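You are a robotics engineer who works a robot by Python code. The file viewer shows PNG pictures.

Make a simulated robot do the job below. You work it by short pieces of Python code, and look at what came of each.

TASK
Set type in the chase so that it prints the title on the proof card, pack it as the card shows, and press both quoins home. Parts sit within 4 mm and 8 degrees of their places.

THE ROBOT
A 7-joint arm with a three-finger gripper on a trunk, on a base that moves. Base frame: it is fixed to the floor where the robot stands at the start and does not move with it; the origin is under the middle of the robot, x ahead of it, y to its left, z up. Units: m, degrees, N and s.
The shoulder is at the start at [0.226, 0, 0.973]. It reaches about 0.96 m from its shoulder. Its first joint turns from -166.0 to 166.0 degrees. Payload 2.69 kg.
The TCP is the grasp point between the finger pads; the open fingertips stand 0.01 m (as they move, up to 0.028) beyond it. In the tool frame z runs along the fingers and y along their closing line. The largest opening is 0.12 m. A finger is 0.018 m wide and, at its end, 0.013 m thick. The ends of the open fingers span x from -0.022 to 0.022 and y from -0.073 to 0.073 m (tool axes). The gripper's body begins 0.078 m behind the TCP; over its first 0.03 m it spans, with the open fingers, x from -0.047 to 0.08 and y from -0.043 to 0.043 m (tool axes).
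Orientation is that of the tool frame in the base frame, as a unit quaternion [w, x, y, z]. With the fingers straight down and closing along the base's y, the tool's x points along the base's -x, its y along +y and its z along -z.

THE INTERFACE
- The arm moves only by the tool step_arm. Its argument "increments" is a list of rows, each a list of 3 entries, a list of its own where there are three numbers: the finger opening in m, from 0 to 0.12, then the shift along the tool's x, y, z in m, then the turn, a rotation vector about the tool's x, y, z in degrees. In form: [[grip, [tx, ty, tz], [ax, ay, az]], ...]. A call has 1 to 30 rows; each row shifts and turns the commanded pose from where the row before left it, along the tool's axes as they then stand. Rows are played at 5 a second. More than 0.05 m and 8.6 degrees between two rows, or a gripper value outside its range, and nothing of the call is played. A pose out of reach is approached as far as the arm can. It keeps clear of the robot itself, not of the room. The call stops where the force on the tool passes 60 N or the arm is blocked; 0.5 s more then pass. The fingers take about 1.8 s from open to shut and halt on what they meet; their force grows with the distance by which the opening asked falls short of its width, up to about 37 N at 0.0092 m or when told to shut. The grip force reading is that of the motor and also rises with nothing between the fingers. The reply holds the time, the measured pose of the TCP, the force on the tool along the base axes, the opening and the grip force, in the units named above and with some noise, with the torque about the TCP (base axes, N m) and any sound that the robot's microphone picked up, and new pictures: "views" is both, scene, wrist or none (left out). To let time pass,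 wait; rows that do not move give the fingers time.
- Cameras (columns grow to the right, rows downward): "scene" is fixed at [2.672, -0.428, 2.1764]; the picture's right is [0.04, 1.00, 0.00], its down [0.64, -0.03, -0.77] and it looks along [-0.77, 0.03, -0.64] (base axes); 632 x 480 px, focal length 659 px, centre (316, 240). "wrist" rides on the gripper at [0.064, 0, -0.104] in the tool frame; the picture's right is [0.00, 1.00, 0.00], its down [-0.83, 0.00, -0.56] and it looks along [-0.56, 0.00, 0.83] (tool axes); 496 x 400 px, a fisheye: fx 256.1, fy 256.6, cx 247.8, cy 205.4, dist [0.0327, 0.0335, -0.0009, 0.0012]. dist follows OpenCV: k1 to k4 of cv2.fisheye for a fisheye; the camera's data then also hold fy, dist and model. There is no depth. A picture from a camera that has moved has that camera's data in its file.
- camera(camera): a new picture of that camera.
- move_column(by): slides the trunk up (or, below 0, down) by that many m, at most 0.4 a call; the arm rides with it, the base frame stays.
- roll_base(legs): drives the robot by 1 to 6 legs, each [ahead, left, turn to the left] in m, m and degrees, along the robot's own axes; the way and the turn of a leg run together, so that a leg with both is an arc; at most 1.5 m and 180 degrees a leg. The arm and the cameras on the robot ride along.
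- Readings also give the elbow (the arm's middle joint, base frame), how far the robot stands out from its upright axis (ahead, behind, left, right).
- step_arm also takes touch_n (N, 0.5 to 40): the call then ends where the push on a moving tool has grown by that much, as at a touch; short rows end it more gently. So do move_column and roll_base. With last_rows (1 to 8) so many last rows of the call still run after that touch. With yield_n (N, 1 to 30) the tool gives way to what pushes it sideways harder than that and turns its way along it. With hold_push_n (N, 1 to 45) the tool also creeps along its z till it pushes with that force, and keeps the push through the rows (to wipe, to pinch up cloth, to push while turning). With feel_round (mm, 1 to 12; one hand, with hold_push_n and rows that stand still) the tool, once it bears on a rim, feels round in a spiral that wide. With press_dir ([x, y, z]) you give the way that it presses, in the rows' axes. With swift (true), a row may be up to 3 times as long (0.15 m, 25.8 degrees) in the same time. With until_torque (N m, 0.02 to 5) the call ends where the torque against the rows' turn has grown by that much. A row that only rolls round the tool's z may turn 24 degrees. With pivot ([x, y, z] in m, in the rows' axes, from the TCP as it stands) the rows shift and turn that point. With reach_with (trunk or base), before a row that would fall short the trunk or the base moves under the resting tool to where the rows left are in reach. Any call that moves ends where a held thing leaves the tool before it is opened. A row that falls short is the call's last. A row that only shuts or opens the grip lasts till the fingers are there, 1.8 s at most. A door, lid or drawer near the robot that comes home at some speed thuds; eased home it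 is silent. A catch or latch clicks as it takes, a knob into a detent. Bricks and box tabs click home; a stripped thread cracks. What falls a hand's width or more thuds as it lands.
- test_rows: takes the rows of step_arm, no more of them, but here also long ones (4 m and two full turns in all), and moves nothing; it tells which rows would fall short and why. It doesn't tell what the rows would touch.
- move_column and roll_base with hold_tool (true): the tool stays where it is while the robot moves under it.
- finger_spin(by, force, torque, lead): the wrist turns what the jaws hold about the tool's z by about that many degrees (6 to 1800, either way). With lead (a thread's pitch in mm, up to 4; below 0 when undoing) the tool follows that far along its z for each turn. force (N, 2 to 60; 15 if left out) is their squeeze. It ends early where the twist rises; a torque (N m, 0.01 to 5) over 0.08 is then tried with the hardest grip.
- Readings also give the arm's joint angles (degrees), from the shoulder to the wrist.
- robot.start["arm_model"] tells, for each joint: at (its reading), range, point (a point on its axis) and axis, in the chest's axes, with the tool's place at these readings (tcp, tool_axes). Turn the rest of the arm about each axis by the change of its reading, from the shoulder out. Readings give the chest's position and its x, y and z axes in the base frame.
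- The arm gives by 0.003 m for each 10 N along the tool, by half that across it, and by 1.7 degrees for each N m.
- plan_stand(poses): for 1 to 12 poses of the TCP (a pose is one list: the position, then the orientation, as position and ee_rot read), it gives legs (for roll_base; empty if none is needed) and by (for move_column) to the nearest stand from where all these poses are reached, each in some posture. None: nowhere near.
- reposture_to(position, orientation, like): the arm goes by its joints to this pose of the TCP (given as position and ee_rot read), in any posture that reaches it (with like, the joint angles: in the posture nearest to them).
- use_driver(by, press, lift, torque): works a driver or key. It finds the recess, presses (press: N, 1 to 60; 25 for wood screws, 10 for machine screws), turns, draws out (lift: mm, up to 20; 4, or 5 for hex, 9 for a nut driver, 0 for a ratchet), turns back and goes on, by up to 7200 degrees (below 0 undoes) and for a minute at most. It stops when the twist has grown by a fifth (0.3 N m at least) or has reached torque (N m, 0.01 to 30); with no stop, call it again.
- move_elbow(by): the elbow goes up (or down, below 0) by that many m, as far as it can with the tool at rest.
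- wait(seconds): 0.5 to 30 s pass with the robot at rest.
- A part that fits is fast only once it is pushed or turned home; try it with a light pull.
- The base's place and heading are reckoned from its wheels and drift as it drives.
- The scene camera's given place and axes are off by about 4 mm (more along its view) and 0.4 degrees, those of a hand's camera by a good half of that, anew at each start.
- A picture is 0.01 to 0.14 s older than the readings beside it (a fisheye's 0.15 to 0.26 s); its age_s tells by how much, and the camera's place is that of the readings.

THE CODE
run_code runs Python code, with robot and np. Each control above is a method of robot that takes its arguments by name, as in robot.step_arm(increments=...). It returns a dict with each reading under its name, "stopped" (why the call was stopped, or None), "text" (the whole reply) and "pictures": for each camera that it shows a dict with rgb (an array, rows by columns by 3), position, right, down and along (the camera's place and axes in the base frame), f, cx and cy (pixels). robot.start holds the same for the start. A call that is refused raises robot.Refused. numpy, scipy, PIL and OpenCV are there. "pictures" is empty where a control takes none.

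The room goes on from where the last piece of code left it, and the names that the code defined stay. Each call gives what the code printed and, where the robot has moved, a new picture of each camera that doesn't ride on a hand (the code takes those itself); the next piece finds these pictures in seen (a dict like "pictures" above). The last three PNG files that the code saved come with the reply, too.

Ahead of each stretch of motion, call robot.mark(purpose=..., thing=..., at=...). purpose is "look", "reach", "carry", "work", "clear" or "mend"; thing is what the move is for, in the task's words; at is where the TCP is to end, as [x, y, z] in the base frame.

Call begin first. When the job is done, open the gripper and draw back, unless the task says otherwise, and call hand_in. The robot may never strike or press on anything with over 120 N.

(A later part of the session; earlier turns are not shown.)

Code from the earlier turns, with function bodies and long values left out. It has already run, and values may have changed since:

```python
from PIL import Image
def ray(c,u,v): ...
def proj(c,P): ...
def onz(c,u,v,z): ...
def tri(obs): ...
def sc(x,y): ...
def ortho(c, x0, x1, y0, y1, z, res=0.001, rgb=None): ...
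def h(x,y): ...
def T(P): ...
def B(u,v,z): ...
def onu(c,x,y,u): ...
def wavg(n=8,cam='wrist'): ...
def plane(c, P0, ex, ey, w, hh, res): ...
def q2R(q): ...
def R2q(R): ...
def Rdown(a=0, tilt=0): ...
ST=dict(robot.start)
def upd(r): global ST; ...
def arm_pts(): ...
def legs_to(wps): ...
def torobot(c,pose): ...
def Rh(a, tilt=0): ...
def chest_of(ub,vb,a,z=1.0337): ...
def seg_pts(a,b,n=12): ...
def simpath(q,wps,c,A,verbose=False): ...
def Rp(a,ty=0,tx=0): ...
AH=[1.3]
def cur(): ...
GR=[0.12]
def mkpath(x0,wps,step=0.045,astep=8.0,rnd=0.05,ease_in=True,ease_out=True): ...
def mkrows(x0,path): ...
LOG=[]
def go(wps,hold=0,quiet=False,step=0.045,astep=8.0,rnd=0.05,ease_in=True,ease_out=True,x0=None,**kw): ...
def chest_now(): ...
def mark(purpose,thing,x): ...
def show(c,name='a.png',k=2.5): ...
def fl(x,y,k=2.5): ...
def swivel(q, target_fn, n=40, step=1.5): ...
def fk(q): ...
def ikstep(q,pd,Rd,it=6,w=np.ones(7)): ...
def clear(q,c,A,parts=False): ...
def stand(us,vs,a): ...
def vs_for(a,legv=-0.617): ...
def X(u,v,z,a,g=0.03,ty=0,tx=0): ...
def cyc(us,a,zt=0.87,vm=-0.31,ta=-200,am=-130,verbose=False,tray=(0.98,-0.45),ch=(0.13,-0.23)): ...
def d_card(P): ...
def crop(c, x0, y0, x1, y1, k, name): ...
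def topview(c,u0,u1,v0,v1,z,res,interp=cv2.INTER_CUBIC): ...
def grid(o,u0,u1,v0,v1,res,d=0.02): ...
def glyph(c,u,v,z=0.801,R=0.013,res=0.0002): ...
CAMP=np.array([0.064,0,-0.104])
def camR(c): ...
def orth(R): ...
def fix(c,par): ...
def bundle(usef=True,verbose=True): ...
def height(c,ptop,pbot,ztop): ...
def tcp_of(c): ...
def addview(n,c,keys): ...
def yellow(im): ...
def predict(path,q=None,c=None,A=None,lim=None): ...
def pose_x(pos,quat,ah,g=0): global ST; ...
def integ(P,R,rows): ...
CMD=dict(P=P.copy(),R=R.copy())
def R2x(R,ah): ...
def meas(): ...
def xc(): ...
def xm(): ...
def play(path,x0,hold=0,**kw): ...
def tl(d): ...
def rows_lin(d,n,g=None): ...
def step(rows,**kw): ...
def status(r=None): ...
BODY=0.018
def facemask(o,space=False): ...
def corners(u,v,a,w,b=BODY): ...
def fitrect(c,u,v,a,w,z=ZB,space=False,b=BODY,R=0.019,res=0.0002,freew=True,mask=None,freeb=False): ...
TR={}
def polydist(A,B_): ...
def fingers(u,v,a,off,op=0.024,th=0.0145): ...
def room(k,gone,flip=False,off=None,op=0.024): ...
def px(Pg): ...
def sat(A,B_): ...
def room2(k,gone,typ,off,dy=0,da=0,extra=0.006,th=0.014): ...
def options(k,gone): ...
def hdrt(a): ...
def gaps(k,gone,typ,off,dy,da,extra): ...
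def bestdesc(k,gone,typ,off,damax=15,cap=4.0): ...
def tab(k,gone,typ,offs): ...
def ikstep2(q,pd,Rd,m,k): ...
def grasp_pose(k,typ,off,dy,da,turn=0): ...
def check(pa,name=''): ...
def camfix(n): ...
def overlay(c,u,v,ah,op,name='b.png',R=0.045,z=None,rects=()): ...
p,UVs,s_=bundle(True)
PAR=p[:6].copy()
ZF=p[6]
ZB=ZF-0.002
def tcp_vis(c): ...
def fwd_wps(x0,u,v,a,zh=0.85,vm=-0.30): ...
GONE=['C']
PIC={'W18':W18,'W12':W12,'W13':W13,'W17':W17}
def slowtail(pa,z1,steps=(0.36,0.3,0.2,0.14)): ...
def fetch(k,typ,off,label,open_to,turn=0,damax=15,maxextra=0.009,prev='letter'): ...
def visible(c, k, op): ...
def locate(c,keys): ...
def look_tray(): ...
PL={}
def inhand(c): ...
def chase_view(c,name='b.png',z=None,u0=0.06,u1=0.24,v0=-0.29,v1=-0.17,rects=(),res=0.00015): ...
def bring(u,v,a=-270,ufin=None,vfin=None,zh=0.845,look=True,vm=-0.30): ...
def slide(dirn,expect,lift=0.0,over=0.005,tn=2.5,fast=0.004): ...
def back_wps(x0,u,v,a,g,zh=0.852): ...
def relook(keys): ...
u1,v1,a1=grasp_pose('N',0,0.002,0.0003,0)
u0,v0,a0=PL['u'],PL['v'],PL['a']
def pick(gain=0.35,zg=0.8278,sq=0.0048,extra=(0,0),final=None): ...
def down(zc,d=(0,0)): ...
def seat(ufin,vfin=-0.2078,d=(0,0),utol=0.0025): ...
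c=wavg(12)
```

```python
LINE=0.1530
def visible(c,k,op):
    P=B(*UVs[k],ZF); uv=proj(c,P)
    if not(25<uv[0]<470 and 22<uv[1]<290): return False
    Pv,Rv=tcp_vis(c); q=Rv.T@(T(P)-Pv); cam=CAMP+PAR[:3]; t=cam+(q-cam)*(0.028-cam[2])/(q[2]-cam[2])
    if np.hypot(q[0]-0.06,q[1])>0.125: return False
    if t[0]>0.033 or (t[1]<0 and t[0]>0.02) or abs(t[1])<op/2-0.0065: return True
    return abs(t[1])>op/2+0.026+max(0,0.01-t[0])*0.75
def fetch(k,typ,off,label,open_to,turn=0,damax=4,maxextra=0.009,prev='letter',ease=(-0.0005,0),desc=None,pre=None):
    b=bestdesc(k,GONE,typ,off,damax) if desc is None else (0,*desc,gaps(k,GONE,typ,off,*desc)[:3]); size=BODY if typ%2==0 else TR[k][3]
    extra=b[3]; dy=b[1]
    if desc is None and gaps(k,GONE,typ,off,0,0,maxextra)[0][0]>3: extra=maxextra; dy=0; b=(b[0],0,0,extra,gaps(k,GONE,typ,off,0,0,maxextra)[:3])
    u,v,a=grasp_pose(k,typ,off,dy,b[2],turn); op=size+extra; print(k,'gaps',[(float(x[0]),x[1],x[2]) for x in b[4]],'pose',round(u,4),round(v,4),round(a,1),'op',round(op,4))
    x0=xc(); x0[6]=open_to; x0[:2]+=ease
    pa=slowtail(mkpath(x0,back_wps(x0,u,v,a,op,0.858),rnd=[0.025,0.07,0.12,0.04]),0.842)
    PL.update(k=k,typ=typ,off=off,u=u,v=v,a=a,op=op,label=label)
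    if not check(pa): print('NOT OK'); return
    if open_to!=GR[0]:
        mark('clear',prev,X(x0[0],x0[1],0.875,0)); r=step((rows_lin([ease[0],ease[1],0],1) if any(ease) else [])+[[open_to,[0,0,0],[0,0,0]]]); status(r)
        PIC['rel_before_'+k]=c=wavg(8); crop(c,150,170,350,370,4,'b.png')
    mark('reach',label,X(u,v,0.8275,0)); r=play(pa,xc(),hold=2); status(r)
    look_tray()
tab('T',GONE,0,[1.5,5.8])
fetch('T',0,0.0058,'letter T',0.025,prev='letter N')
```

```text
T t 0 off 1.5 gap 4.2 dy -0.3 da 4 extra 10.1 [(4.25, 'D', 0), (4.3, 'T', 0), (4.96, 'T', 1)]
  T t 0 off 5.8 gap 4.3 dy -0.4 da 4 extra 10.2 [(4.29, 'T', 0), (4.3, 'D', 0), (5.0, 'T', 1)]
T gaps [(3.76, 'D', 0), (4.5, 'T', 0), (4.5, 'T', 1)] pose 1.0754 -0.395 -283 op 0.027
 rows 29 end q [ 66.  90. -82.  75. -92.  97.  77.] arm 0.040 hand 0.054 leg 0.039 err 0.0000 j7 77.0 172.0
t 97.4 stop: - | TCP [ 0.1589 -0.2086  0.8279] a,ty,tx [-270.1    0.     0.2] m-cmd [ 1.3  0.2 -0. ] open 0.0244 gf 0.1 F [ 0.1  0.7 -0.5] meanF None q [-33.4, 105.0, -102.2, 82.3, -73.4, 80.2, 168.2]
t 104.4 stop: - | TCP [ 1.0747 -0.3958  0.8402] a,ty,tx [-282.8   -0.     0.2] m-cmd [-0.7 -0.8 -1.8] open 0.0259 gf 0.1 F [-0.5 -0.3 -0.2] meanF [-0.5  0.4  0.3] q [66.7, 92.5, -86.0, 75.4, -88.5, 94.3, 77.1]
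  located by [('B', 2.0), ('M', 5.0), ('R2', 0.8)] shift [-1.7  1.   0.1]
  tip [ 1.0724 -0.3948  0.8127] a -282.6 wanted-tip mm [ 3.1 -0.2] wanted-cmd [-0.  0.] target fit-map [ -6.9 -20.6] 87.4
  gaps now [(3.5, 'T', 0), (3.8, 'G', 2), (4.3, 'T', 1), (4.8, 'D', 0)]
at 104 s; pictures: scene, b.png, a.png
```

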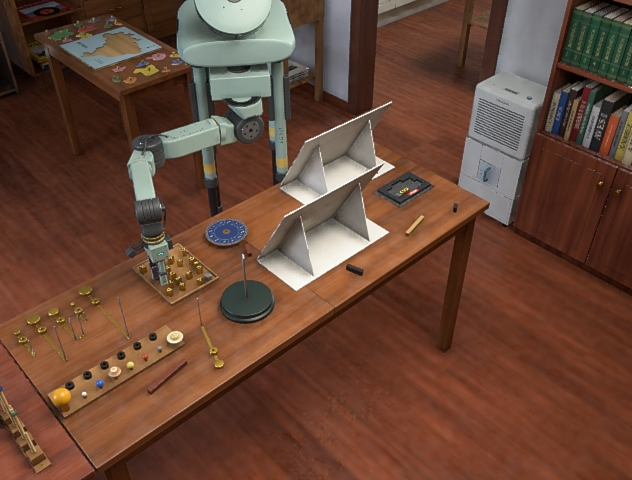

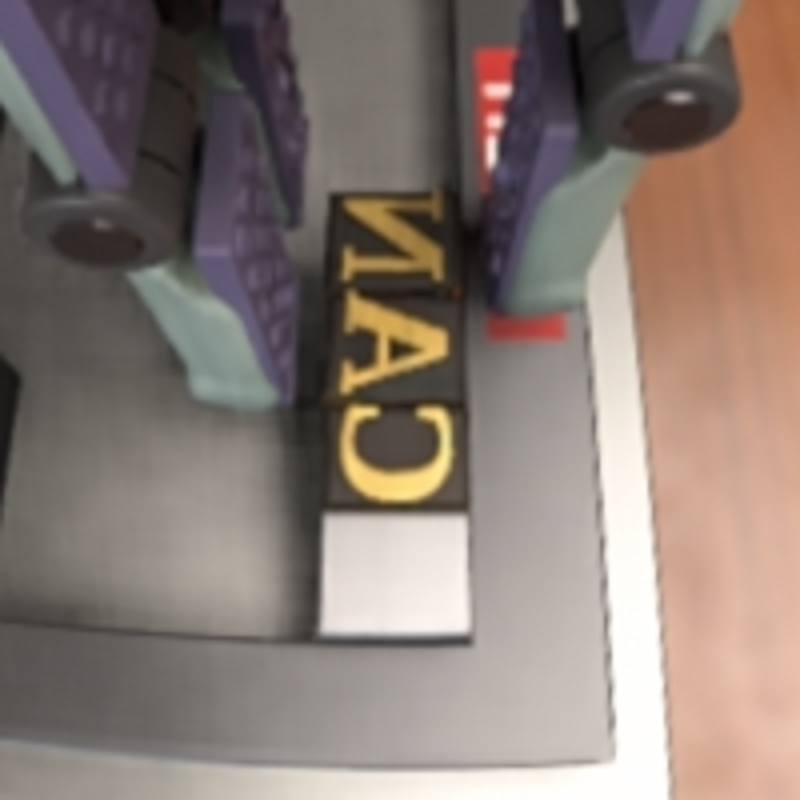

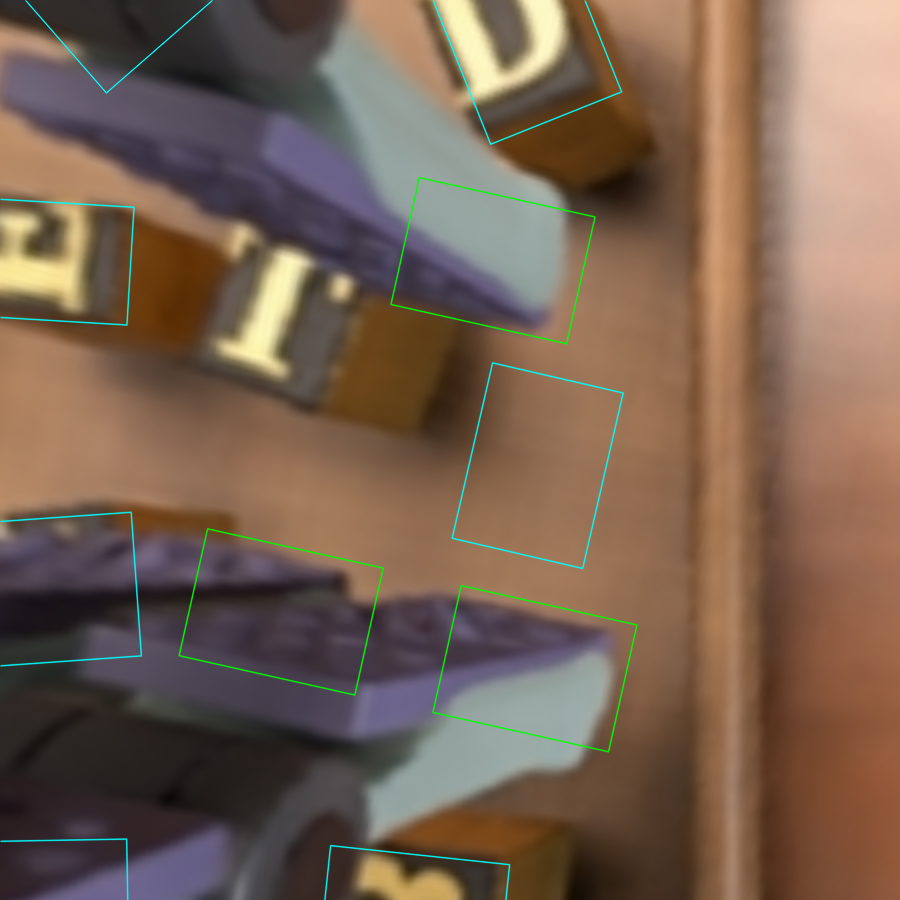

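```python
tiles=[]
for c in [camfix('W4'),fix(PIC['tray_A3'],PAR),fix(PIC['tray_N'],PAR),fix(PIC['tray_T'],PAR)]:
    o=topview(c,1.01,1.11,-0.46,-0.32,ZB,0.0003); tiles.append(grid(o,1.01,1.11,-0.46,-0.32,0.0003)[:466,:333])
Image.fromarray(np.hstack(tiles)).save('a.png'); show(PIC['tray_T'],'b.png',2.5); print(TR['T'],UVs['T'])
print(LOG[-1][1].round(3)); print(LOG[-2][1].round(3)[:0]); print(LOG[-3][1][:6].round(3))
```

```text
[np.float64(1.0810659621959073), np.float64(-0.3962999322526999), -13, 0.013399999999999999] [ 1.081  -0.3961]
[[   0.789   -0.344    0.923 -278.       0.       0.       0.027]
 [   0.832   -0.351    0.919 -278.       0.       0.       0.027]
 [   0.874   -0.358    0.915 -278.       0.       0.       0.027]
 [   0.917   -0.365    0.911 -278.       0.       0.       0.027]
 [   0.959   -0.372    0.907 -278.       0.       0.       0.027]
 [   1.001   -0.379    0.902 -278.106    0.       0.       0.027]
 [   1.041   -0.387    0.886 -279.669    0.       0.       0.027]
 [   1.064   -0.392    0.868 -281.861    0.       0.       0.027]
 [   1.075   -0.395    0.858 -283.       0.       0.       0.027]
 [   1.075   -0.395    0.852 -283.       0.       0.       0.027]
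 [   1.075   -0.395    0.847 -283.       0.       0.       0.027]
 [   1.075   -0.395    0.844 -283.       0.       0.       0.027]
 [   1.075   -0.395    0.842 -283.       0.       0.       0.027]
 [   1.075   -0.395    0.842 -283.       0.       0.       0.027]
 [   1.075   -0.395    0.842 -283.       0.       0.       0.027]]
[]
[[   1.066   -0.469    0.85  -344.5      0.       0.       0.013]
 [   1.045   -0.462    0.882 -341.497    0.       0.       0.013]
 [   1.004   -0.447    0.888 -335.696    0.       0.       0.013]
 [   0.963   -0.432    0.894 -329.884    0.       0.       0.013]
 [   0.923   -0.417    0.9   -324.071    0.       0.       0.013]
 [   0.882   -0.402    0.905 -318.259    0.       0.       0.013]]
at 104 s; pictures: a.png, b.png
```

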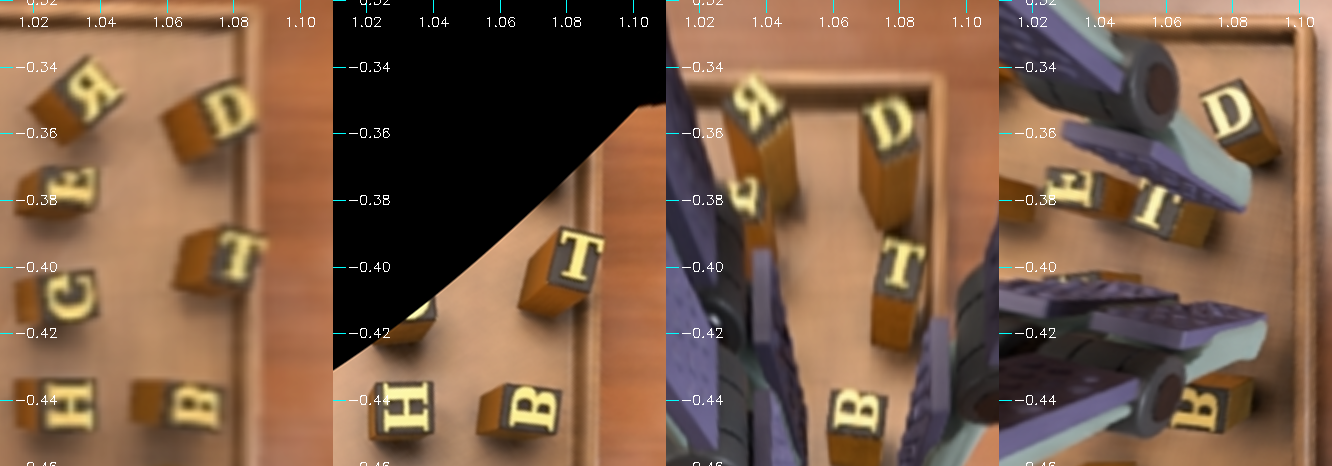

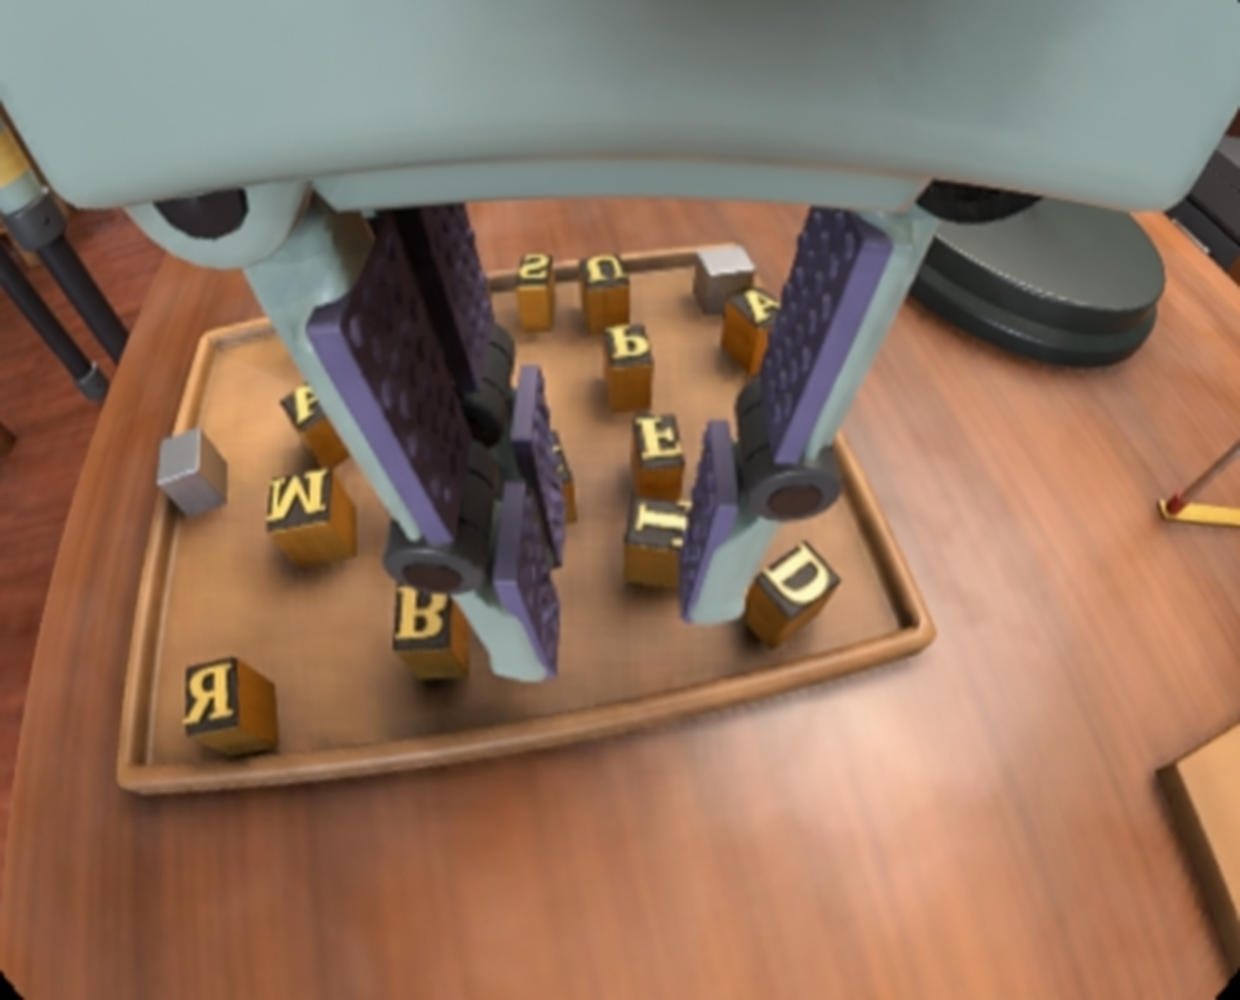

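```python
relook(['R2','D','F','P','U','S1'])
cl=PL['cam']; f_=crop(PIC['tray_T'],220,150,345,270,9,'b.png')
for k in['M','B','R2','D','F','P','U','S1']:
    g_=glyph(cl,*UVs[k],z=ZF,R=0.011); print(k,((np.array(g_[:2])-UVs[k])*1e3).round(1))
o=topview(cl,1.02,1.09,-0.41,-0.35,ZB,0.00007); Image.fromarray(grid(o,1.02,1.09,-0.41,-0.35,0.00007,0.01)).save('a.png')
o=topview(cl,1.02,1.09,-0.41,-0.35,ZB-0.02,0.00007); Image.fromarray(grid(o,1.02,1.09,-0.41,-0.35,0.00007,0.01)).save('c.png')
```

```text
located by [('R2', 0.3), ('D', 0.6), ('F', 0.4), ('P', 0.9), ('U', 0.4), ('S1', 0.5)] shift [-1.4  0.2 -0.4]
  tip [ 1.0722 -0.3954  0.8124] a -282.6 wanted-tip mm [3.2 0.4]
  gaps now [(2.9, 'T', 0), (3.6, 'G', 2), (5.0, 'T', 1), (5.4, 'D', 0), (6.1, 'T', 2)]
M [-1.7 -0.7]
B [ 0.4 -0.6]
R2 [-0.  -0.1]
D [-0.1  0.2]
F [ 0.  -0.1]
P [0.3 0.2]
U [-0.2 -0. ]
S1 [ 0.2 -0.1]
at 104 s; pictures: b.png, a.png, c.png
```

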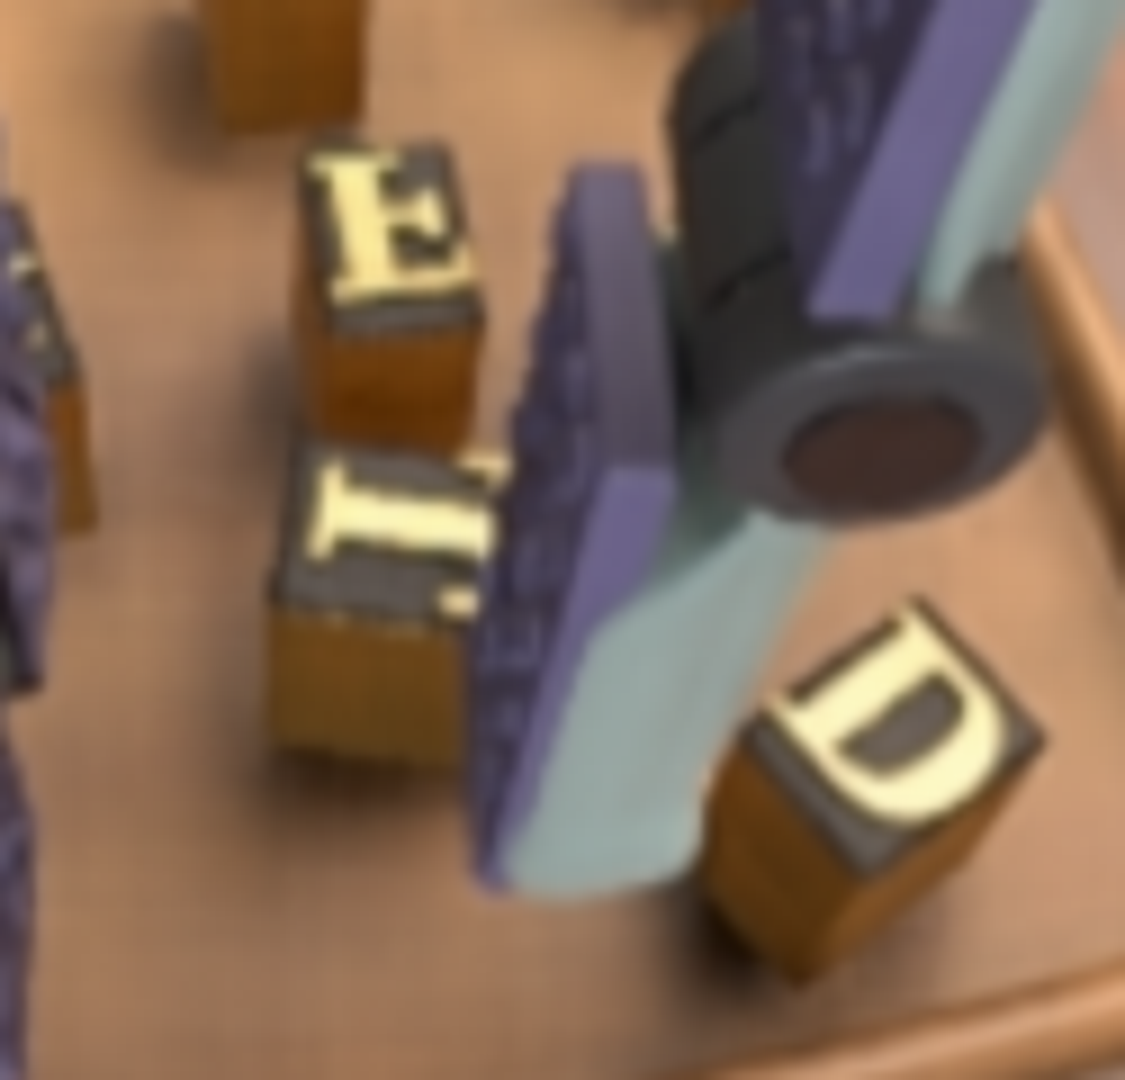

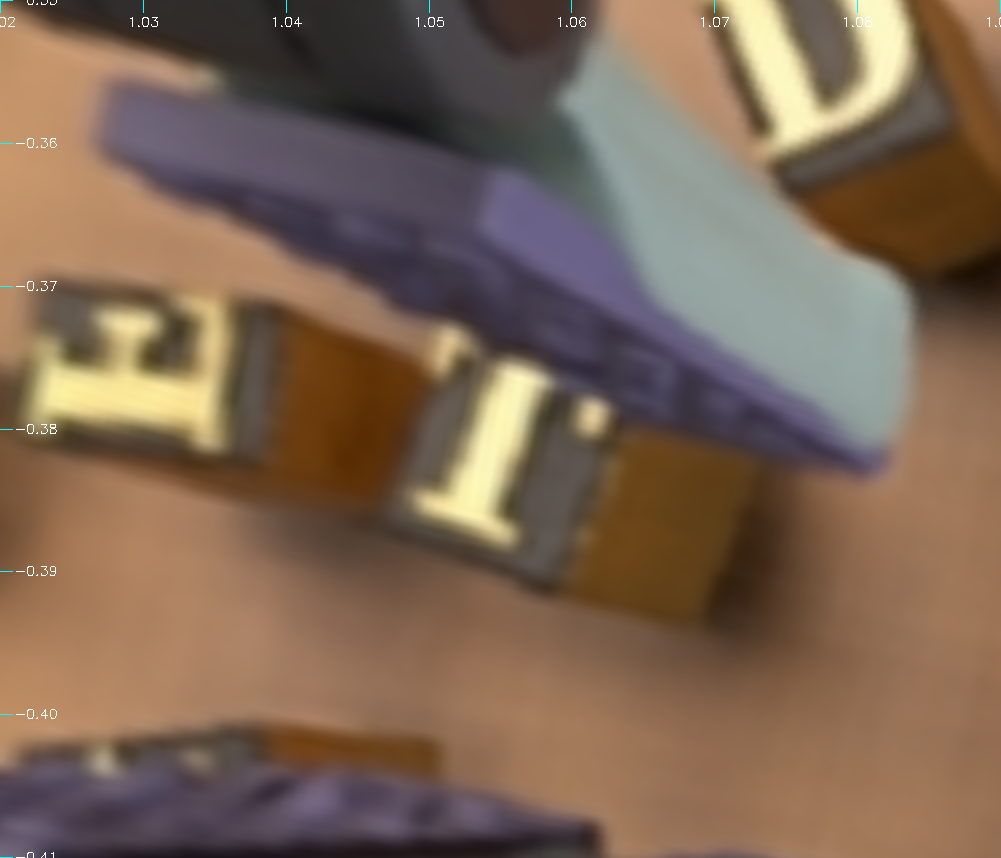

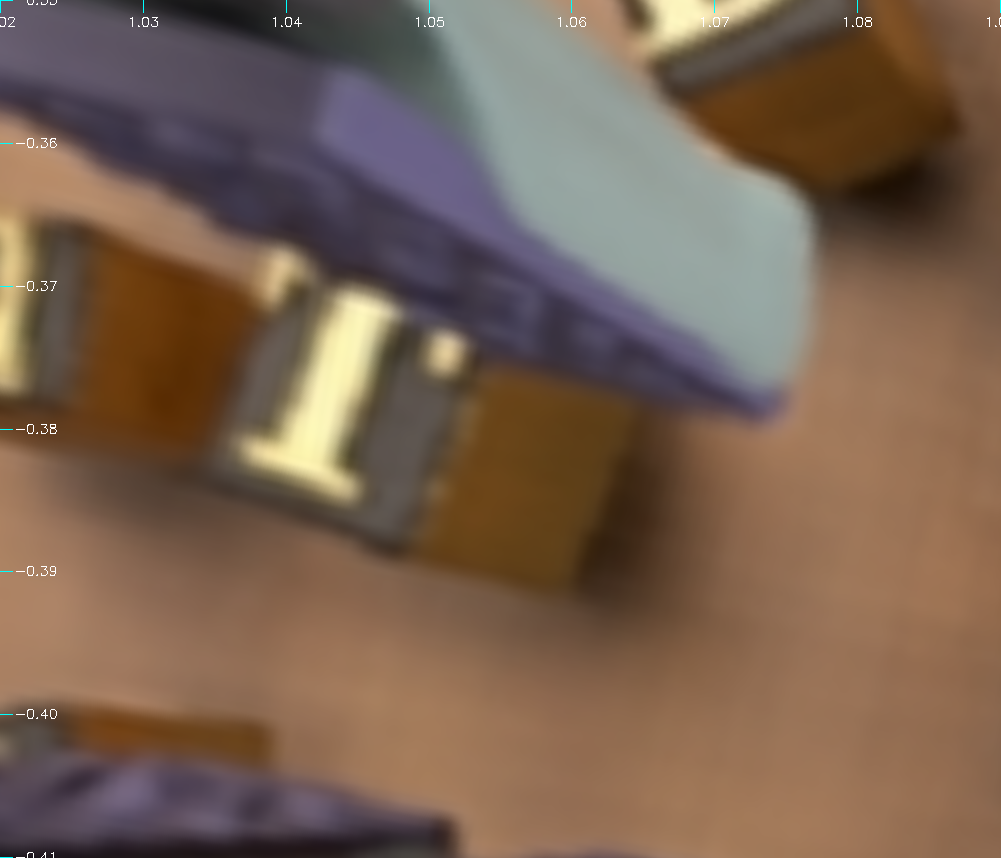

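```python
TR['T'][:3]=[1.0564,-0.3807,-20]; UVs['T']=np.array([1.0564,-0.3803]); TR['M'][0]-=0.0017; TR['M'][1]-=0.0007; UVs['M']=UVs['M']+[-0.0017,-0.0007]
tab('T',GONE,0,[-12,-9,-6,-3,0,1.5,5.8]); tab('T',GONE,2,[-6,0,6]); tab('T',GONE,1,[-3,0,3]);  tab('T',GONE,3,[-3,0,3])
u,v,a=grasp_pose('T',0,0.0015,0,0); overlay(cl,u,v,a,0.024,name='a.png',rects=[TR[j] for j in TR if j not in GONE])
```

```text
T t 0 off -12 gap 0.6 dy -0.3 da -8 extra 3.4 [(0.56, 'T', 0), (0.57, 'D', 0), (1.23, 'T', 2)]
  T t 0 off -9 gap 0.5 dy -0.3 da -8 extra 3.4 [(0.54, 'T', 0), (0.6, 'D', 0), (1.22, 'T', 2)]
  T t 0 off -6 gap 0.5 dy -0.4 da -6 extra 3.2 [(0.47, 'D', 0), (0.53, 'T', 0), (1.27, 'G', 2)]
  T t 0 off -3 gap 0.9 dy 0.4 da 5 extra 2.4 [(0.89, 'D', 0), (0.89, 'T', 2), (0.93, 'G', 2)]
  T t 0 off 0 gap 1.0 dy 0.3 da 0 extra 3.5 [(1.03, 'G', 2), (1.36, 'F', 2), (1.38, 'T', 1)]
  T t 0 off 1.5 gap 0.9 dy 0.7 da 1 extra 4.2 [(0.94, 'G', 2), (1.26, 'F', 2), (1.27, 'T', 1)]
  T t 0 off 5.8 gap 0.8 dy 0.8 da 2 extra 4.7 [(0.82, 'G', 2), (0.91, 'F', 2), (1.24, 'T', 1)]
  T t 2 off -6 gap -1.6 dy 2.4 da 15 extra 3.6 [(-1.56, 'G', 0), (-1.47, 'R1', 1), (-1.35, 'T', 2)]
  T t 2 off 0 gap 0.7 dy 0.3 da -13 extra 4.4 [(0.72, 'T', 2), (0.74, 'D', 2), (1.2, 'G', 0)]
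  T t 2 off 6 gap 1.4 dy -0.1 da -12 extra 4.7 [(1.38, 'T', 0), (1.39, 'G', 0), (1.74, 'T', 1)]
  T t 1 off -3 gap -2.2 dy -5.5 da -0 extra 6.6 [(-2.23, 'F', 0), (-2.17, 'T', 0), (-0.36, 'D', 1)]
  T t 1 off 0 gap -2.4 dy -0.8 da 0 extra -3.2 [(-2.44, 'T', 0), (-2.38, 'F', 0), (-0.87, 'T', 1)]
  T t 1 off 3 gap -2.4 dy -5.6 da 0 extra 6.3 [(-2.43, 'T', 0), (-2.38, 'F', 0), (4.0, 'D', 1)]
  T t 3 off -3 gap -1.3 dy 2.2 da 0 extra 2.2 [(-1.3, 'F', 2), (-1.13, 'T', 1), (-1.08, 'T', 2)]
  T t 3 off 0 gap -1.8 dy 2.5 da 7 extra 3.5 [(-1.78, 'T', 1), (-1.76, 'F', 1), (-1.72, 'F', 2)]
  T t 3 off 3 gap -2.4 dy 2.2 da -0 extra -0.5 [(-2.41, 'F', 1), (-2.4, 'T', 1), (-2.0, 'T', 2)]
at 104 s; pictures: a.png
```

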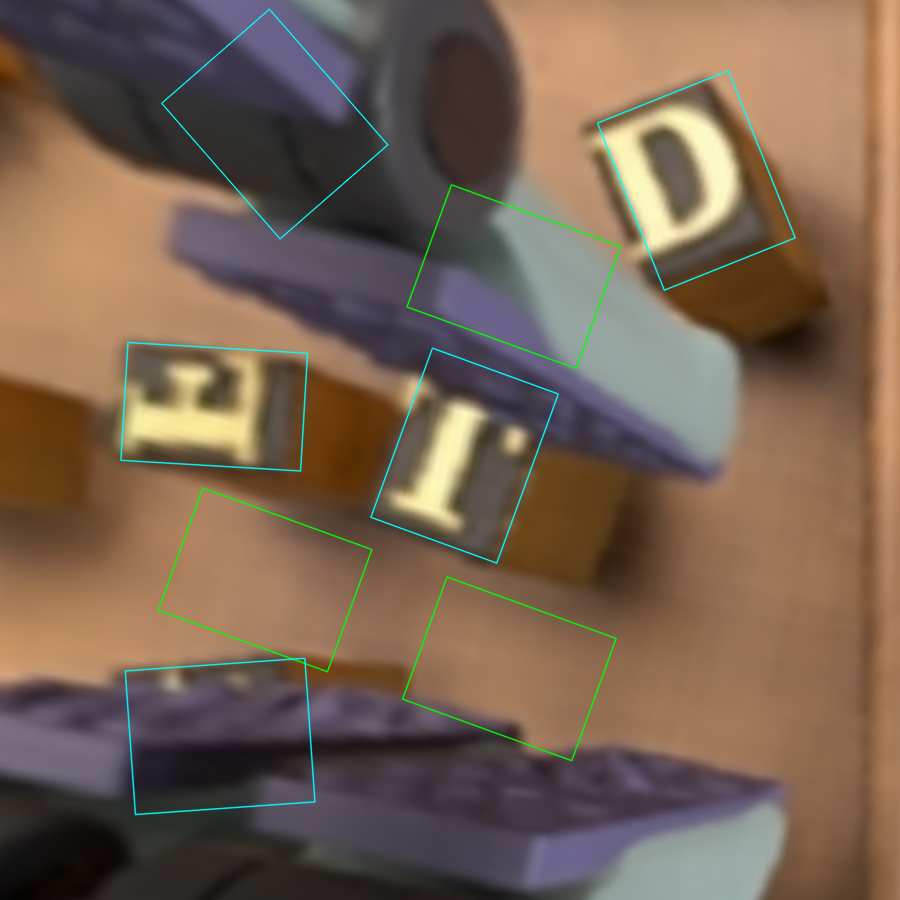

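```python
u,v,a=grasp_pose('T',0,0.001,0.0006,0.7); PL.update(u=u,v=v,a=a,off=0.001,op=0.022); print(u,v,a,gaps('T',GONE,0,0.001,0.0006,0.7,0.004)[:5])
mark('reach','letter T',X(u,v,0.8275,0))
r=go([X(u,v,0.8425,a,0.0215)],x0=xc(),step=0.006,hold=2)
c=wavg(16); PIC['tray_T0']=PIC['tray_T']; PIC['tray_T']=c; show(c,'b.png',2)
```

```text
1.0556545076840447 -0.37980320503633686 -289.3 [(np.float64(1.0), 'G', 2), (np.float64(1.19), 'F', 2), (np.float64(1.32), 'T', 1), (np.float64(1.46), 'T', 2), (np.float64(2.49), 'D', 0)]
t 106.4 stop: - | TCP [ 1.0568 -0.3809  0.841 ] a,ty,tx [-289.1   -0.1    0.3] m-cmd [ 1.1 -1.1 -1.5] open 0.0215 gf 0.0 F [ 0.1 -0.1  0.5] meanF [-0.4  0.2  0.2] q [66.0, 90.5, -84.5, 78.5, -90.6, 95.2, 86.9]
at 106 s; pictures: scene, b.png
```

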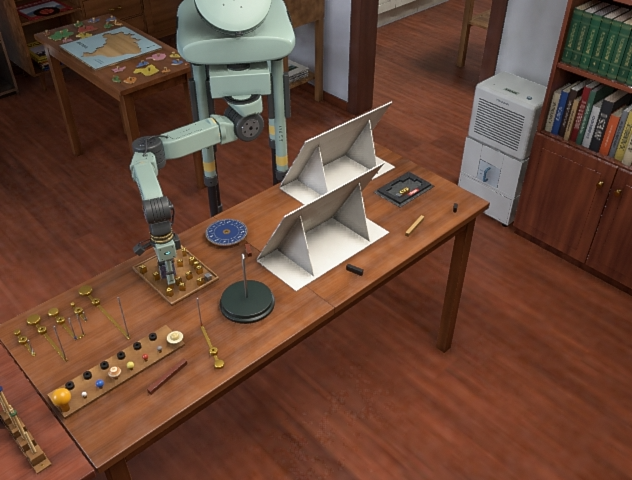

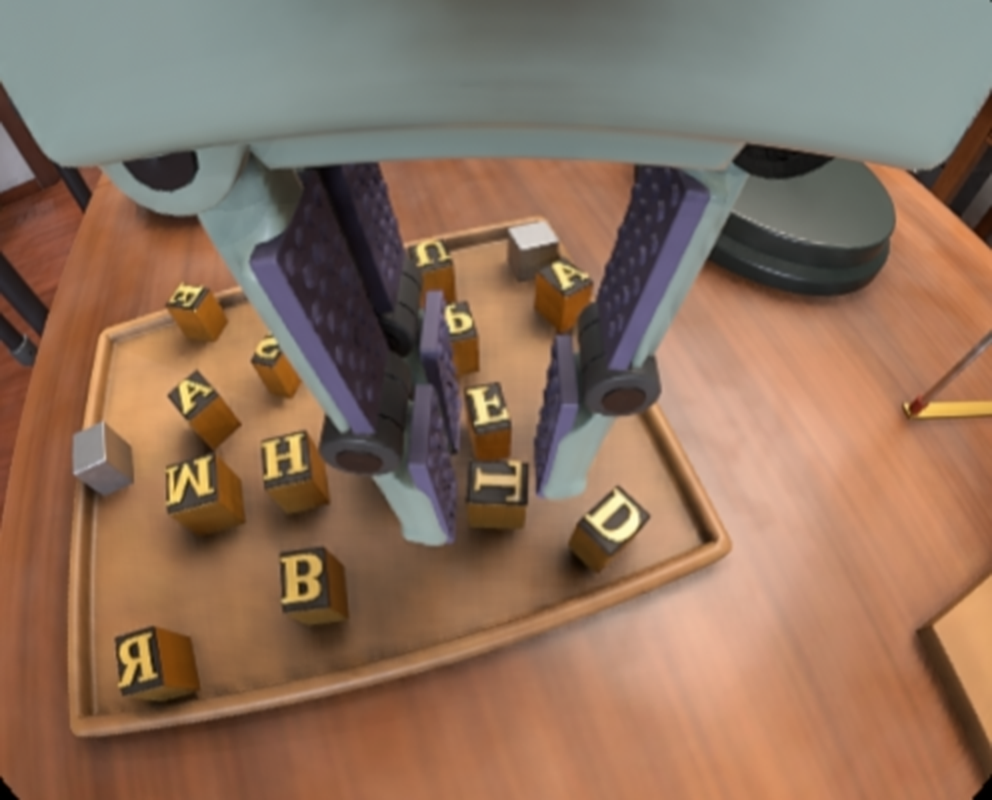

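```python
relook(['R2','D','F','B','H','A2','A1','E'])
```

```text
located by [('R2', 0.4), ('D', 0.7), ('F', 1.0), ('B', 0.7), ('H', 4.6), ('A2', 1.0), ('A1', 0.7), ('E', 0.6)] shift [-0.2  0.1  1.5]
  tip [ 1.0548 -0.3809  0.8142] a -288.9 wanted-tip mm [0.8 1.1]
  gaps now [(-0.2, 'G', 2), (0.9, 'T', 0), (2.3, 'F', 2), (2.4, 'T', 1), (2.6, 'T', 2)]
at 106 s; pictures: a.png
```

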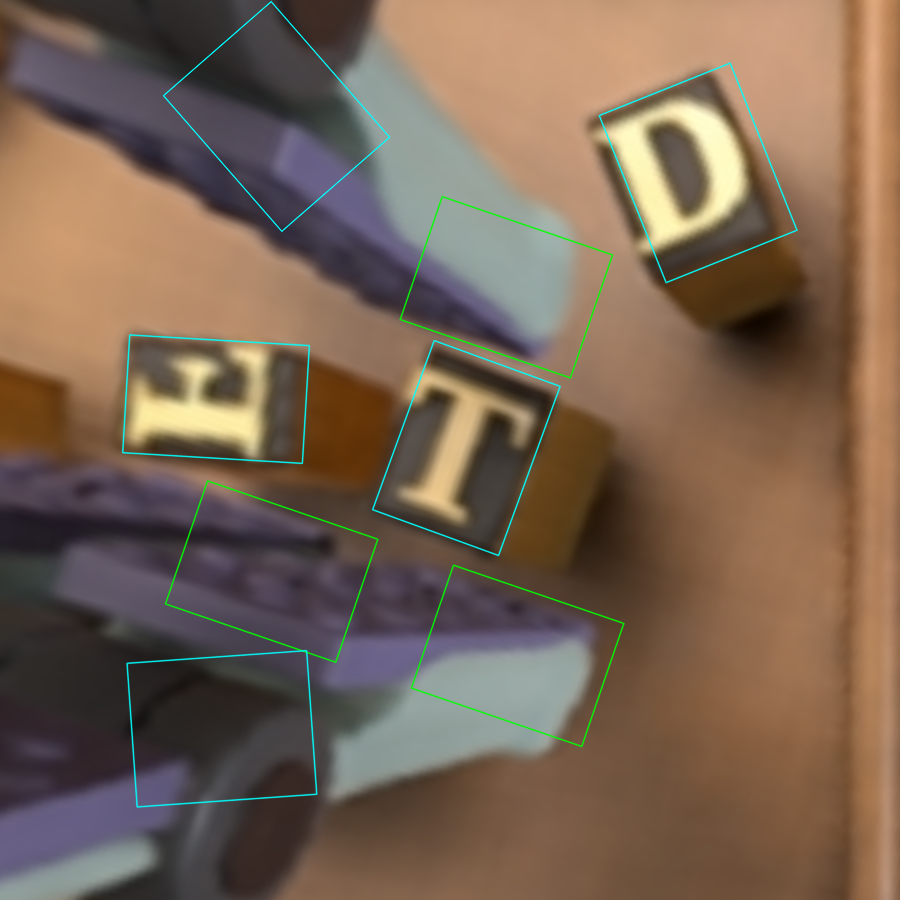

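```python
g_=glyph(PL['cam'],*UVs['H'],z=ZF,R=0.011); dH=np.array(g_[:2])-UVs['H']; print('H moved',dH); UVs['H']=UVs['H']+dH; TR['H'][0]+=dH[0]; TR['H'][1]+=dH[1]
pick(gain=0,extra=(0.0012,0.0005))
```

```text
H moved [-0.0013  0.    ]
t 108.3 stop: - | TCP [ 1.0549 -0.3819  0.8275] a,ty,tx [-289.1   -0.2    0.3] m-cmd [-2.  -2.6 -0.3] open 0.022 gf 0.0 F [-0.2  1.3 -0.5] meanF None q [66.4, 89.5, -85.4, 79.1, -91.4, 94.1, 87.0]
t 109.3 stop: - | TCP [ 1.0557 -0.3825  0.8288] a,ty,tx [-289.    -0.2    0.3] m-cmd [-1.1 -3.2  1. ] open 0.0179 gf 17.4 F [-0.2 -0.4 -0.3] meanF [ 0.1 -0.1 -0.1] q [66.4, 89.6, -85.4, 79.1, -91.4, 94.2, 87.0]
  near face at x = 8.7 mm
at 109 s; pictures: scene, a.png, b.png
```

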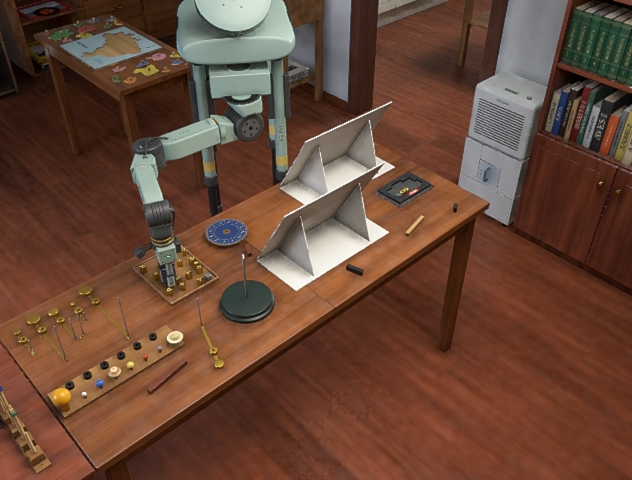

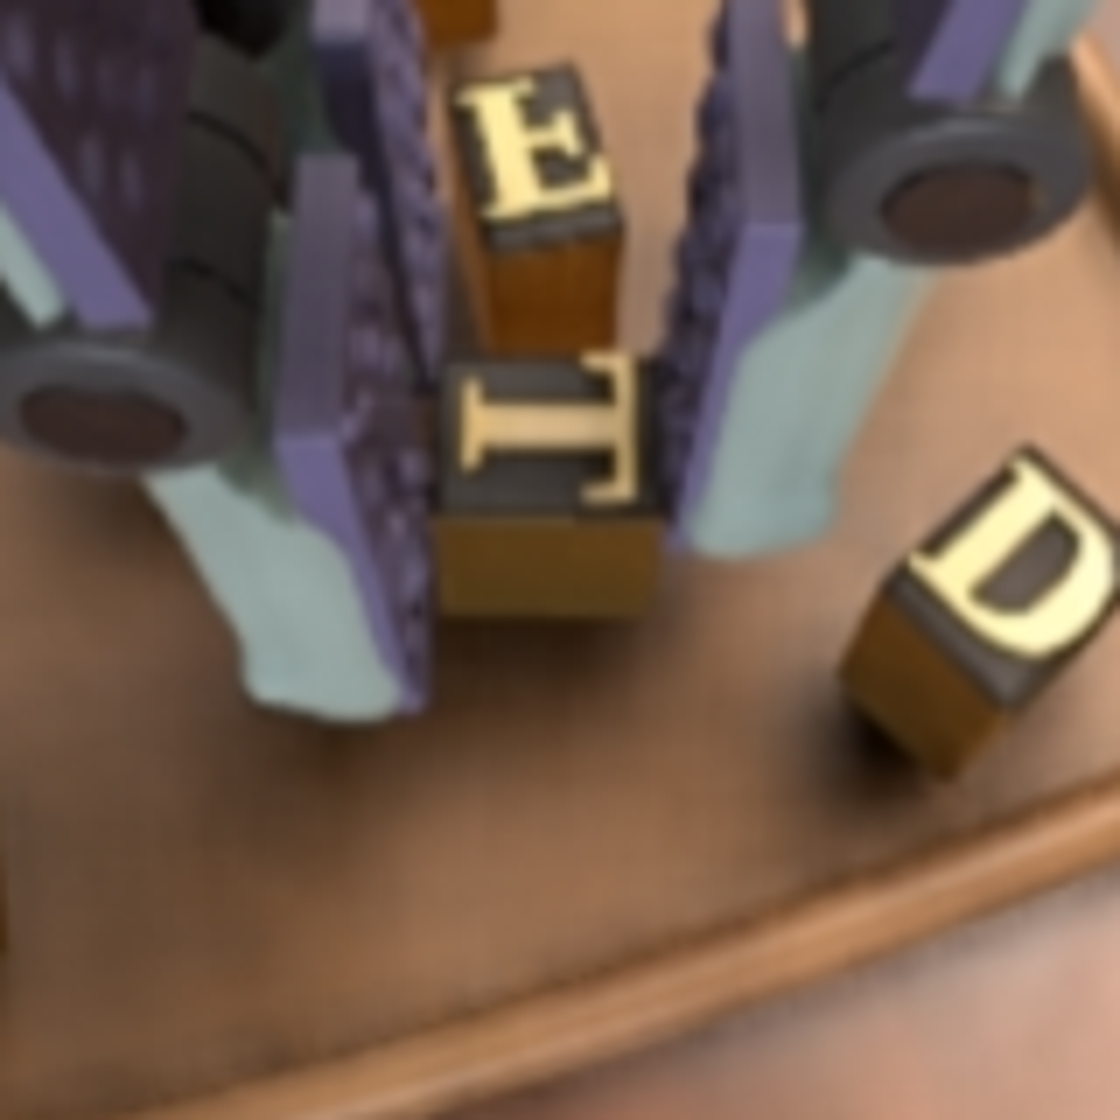

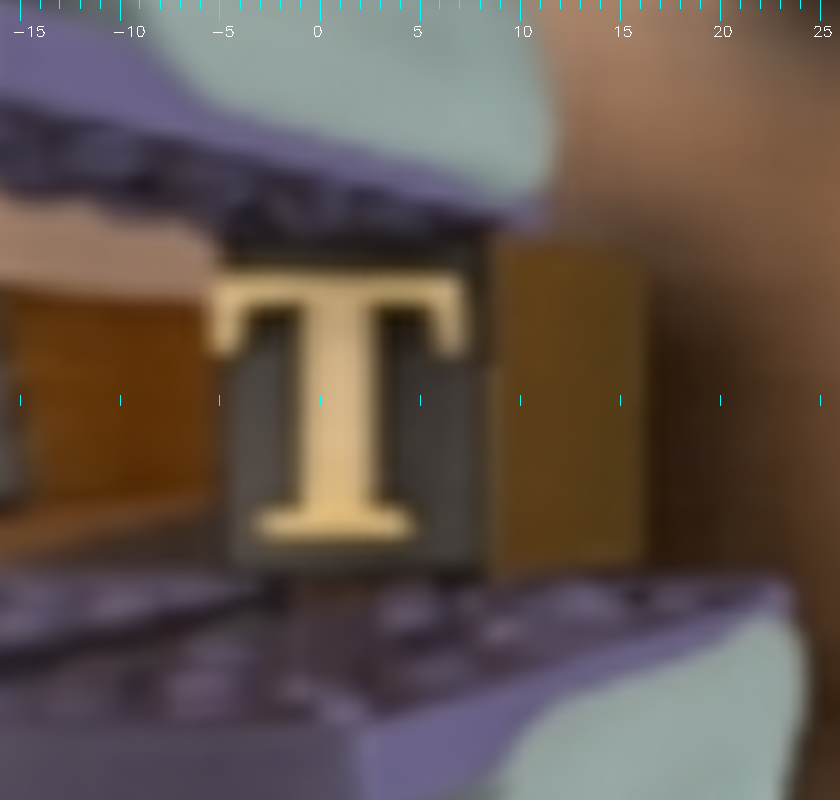

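```python
if bring(0.140,-0.2118,ufin=0.1442,vfin=-0.208):
    seat(0.1442,-0.208)
    c=wavg(12); PIC['seated_T']=c; chase_view(c,'a.png')
```

```text
rows 29 end q [ -36.  104. -103.   80.  -73.   80.  168.] arm 0.030 hand 0.051 leg 0.039 err 0.0001 j7 87.0 172.0
t 115.0 stop: - | TCP [ 0.1413 -0.2118  0.845 ] a,ty,tx [-269.9    0.1    0.1] m-cmd [1.3 0.  0. ] open 0.0179 gf 17.0 F [ 0.4 -0.3 -0.4] meanF None q [-36.3, 106.4, -103.4, 79.8, -71.2, 80.1, 167.8]
t 117.3 stop: stopped in row 8: the force on the tool changed by as much a | TCP [ 0.14   -0.2126  0.8295] a,ty,tx [-269.8    0.1    0.1] m-cmd [ 0.  -0.8  0. ] open 0.0179 gf 17.6 F [-0.2  0.4  0.5] meanF None q [-36.6, 105.2, -104.3, 79.9, -72.2, 78.9, 168.1]
t 118.9 stop: stopped in row 6: the force on the tool changed by as much a | TCP [ 0.1431 -0.2117  0.8293] a,ty,tx [-269.9    0.2    0. ] m-cmd [ 0.   0.1 -0.5] open 0.0179 gf 17.1 F [-2.   0.9  0.1] meanF None q [-36.0, 105.3, -104.3, 80.5, -72.2, 78.7, 168.1]
   u off by -1.1 mm
t 121.0 stop: stopped in row 7: the force on the tool changed by as much a | TCP [ 0.1427 -0.2071  0.831 ] a,ty,tx [-269.9    0.2   -0. ] m-cmd [-0.4  0.   1.3] open 0.0179 gf 17.5 F [-0.8 -0.9  0. ] meanF None q [-36.2, 105.2, -104.3, 79.5, -72.1, 79.0, 167.4]
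   v off by 0.9 mm
at 121 s; pictures: scene, b.png, a.png
```

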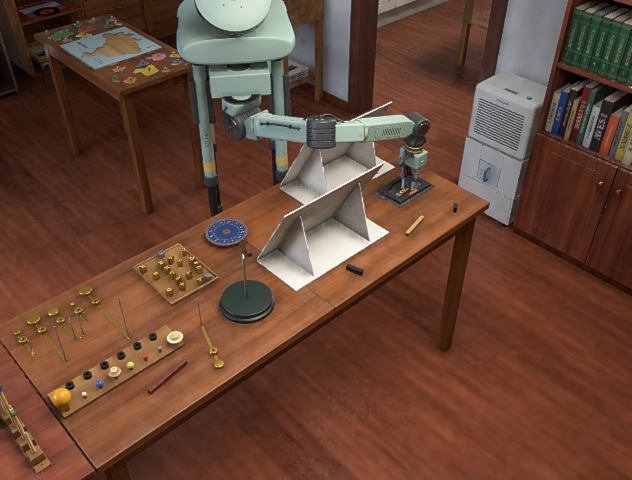

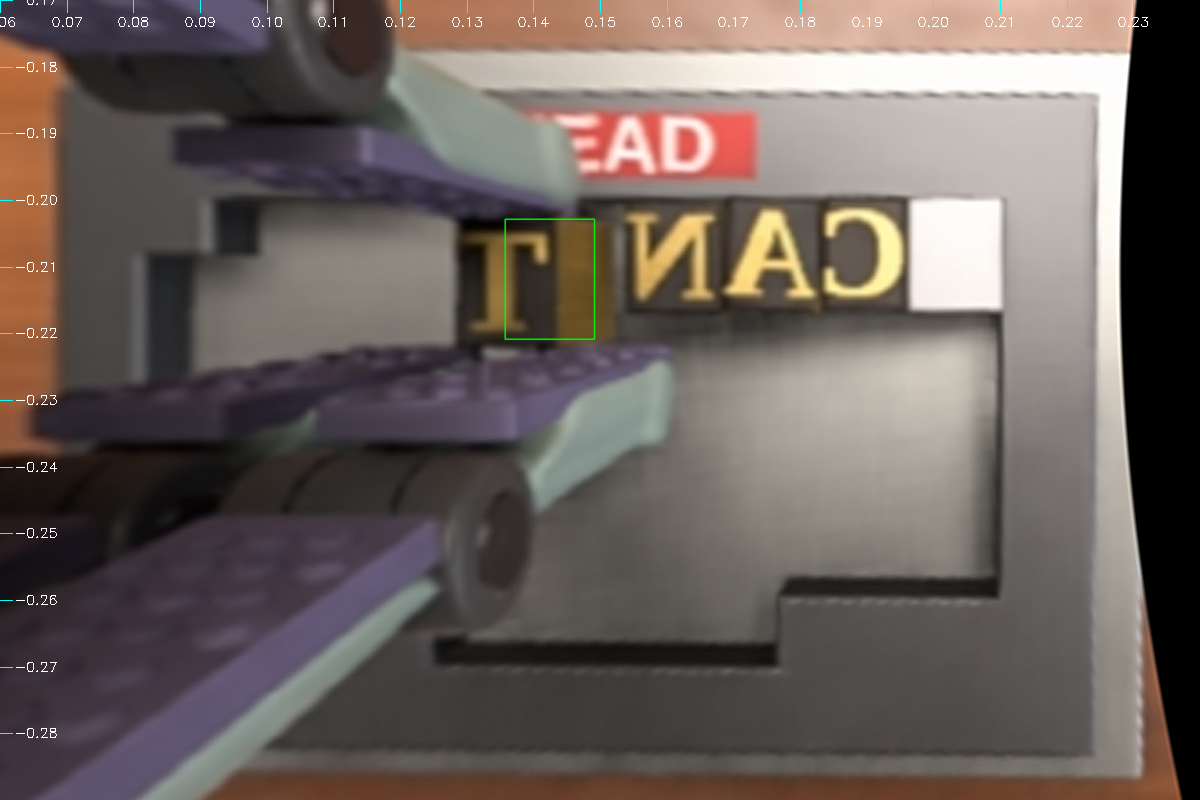

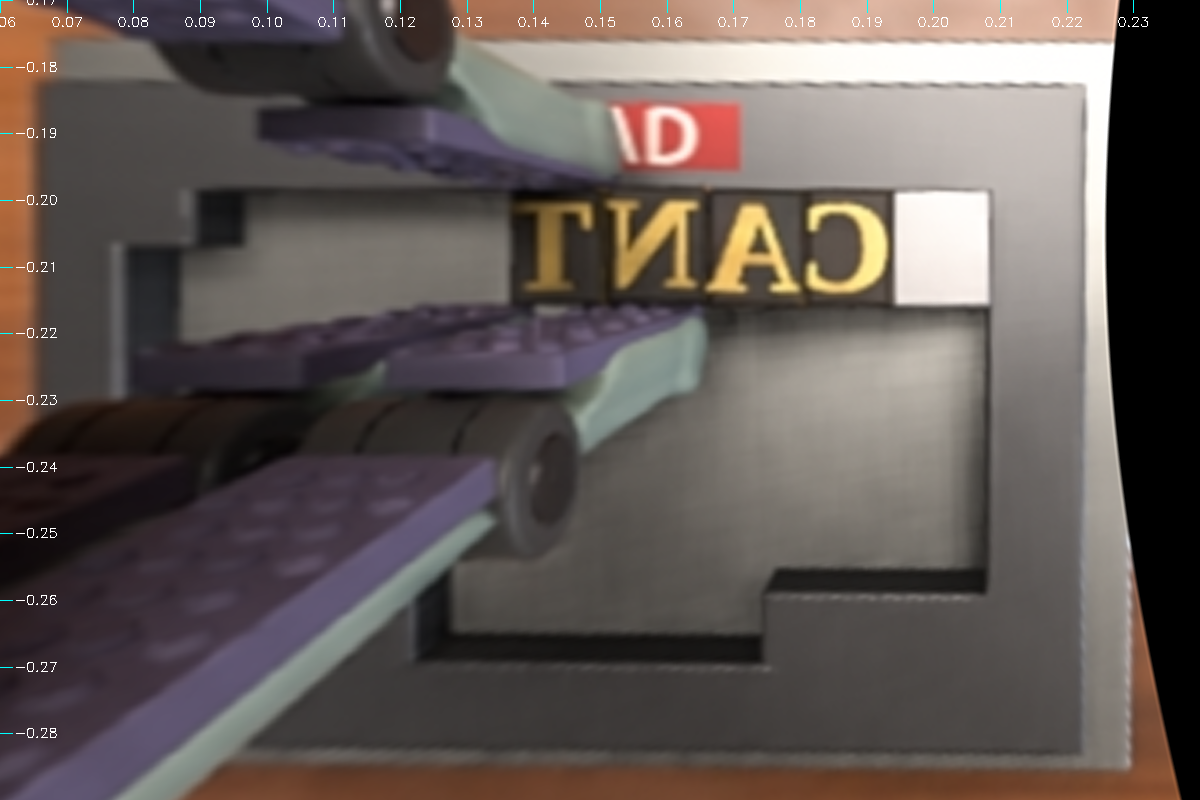

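```python
LINE=0.1385
print('clear now',clear(np.array(ST['joint angles']),*chest_now(),True))
TR['O'][2]-=180
fetch('O',0,0.0016,'letter O',0.025,prev='letter T')
```

```text
clear now (np.float64(0.03430138877855908), np.float64(0.13133280714818493), np.float64(0.07586102618078924), array([ 0.4839, -0.318 ,  1.1226]))
O gaps [(3.34, 'S1', 0), (4.5, 'O', 0), (4.5, 'O', 1)] pose 0.946 -0.4234 -338.2 op 0.027
 rows 26 end q [ 79.  95. -87. 107. -85.  91. 152.] arm 0.039 hand 0.054 leg 0.018 err 0.0000 j7 150.0 172.0
t 121.6 stop: - | TCP [ 0.1428 -0.2069  0.8311] a,ty,tx [-269.9    0.2   -0. ] m-cmd [0.3 0.3 1.3] open 0.0244 gf 0.5 F [-0.5  0.4  0.4] meanF None q [-36.2, 105.2, -104.3, 79.4, -72.1, 79.0, 167.4]
t 127.3 stop: - | TCP [ 0.9453 -0.423   0.8424] a,ty,tx [-338.   -0.    0.] m-cmd [-0.7  0.3  0.4] open 0.0272 gf 0.0 F [-0.   0.6  0.5] meanF [ 0.2  0.5 -0.2] q [78.7, 98.4, -90.0, 106.7, -82.1, 87.5, 151.2]
  located by [('A2', 0.9), ('B', 0.4), ('E', 1.3), ('F', 1.1), ('H', 0.1), ('M', 1.0), ('O', 1.2), ('S2', 1.5)] shift [-0.2 -0.8 -0.1]
  tip [ 0.9455 -0.4233  0.8145] a -337.9 wanted-tip mm [ 0.5 -0.1] wanted-cmd [-0.  0.] target fit-map [-0.2  0.8] -4.9
  gaps now [(3.0, 'S1', 0), (4.2, 'O', 0), (5.0, 'O', 1), (5.0, 'O', 2)]
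at 127 s; pictures: scene, b.png, a.png
```

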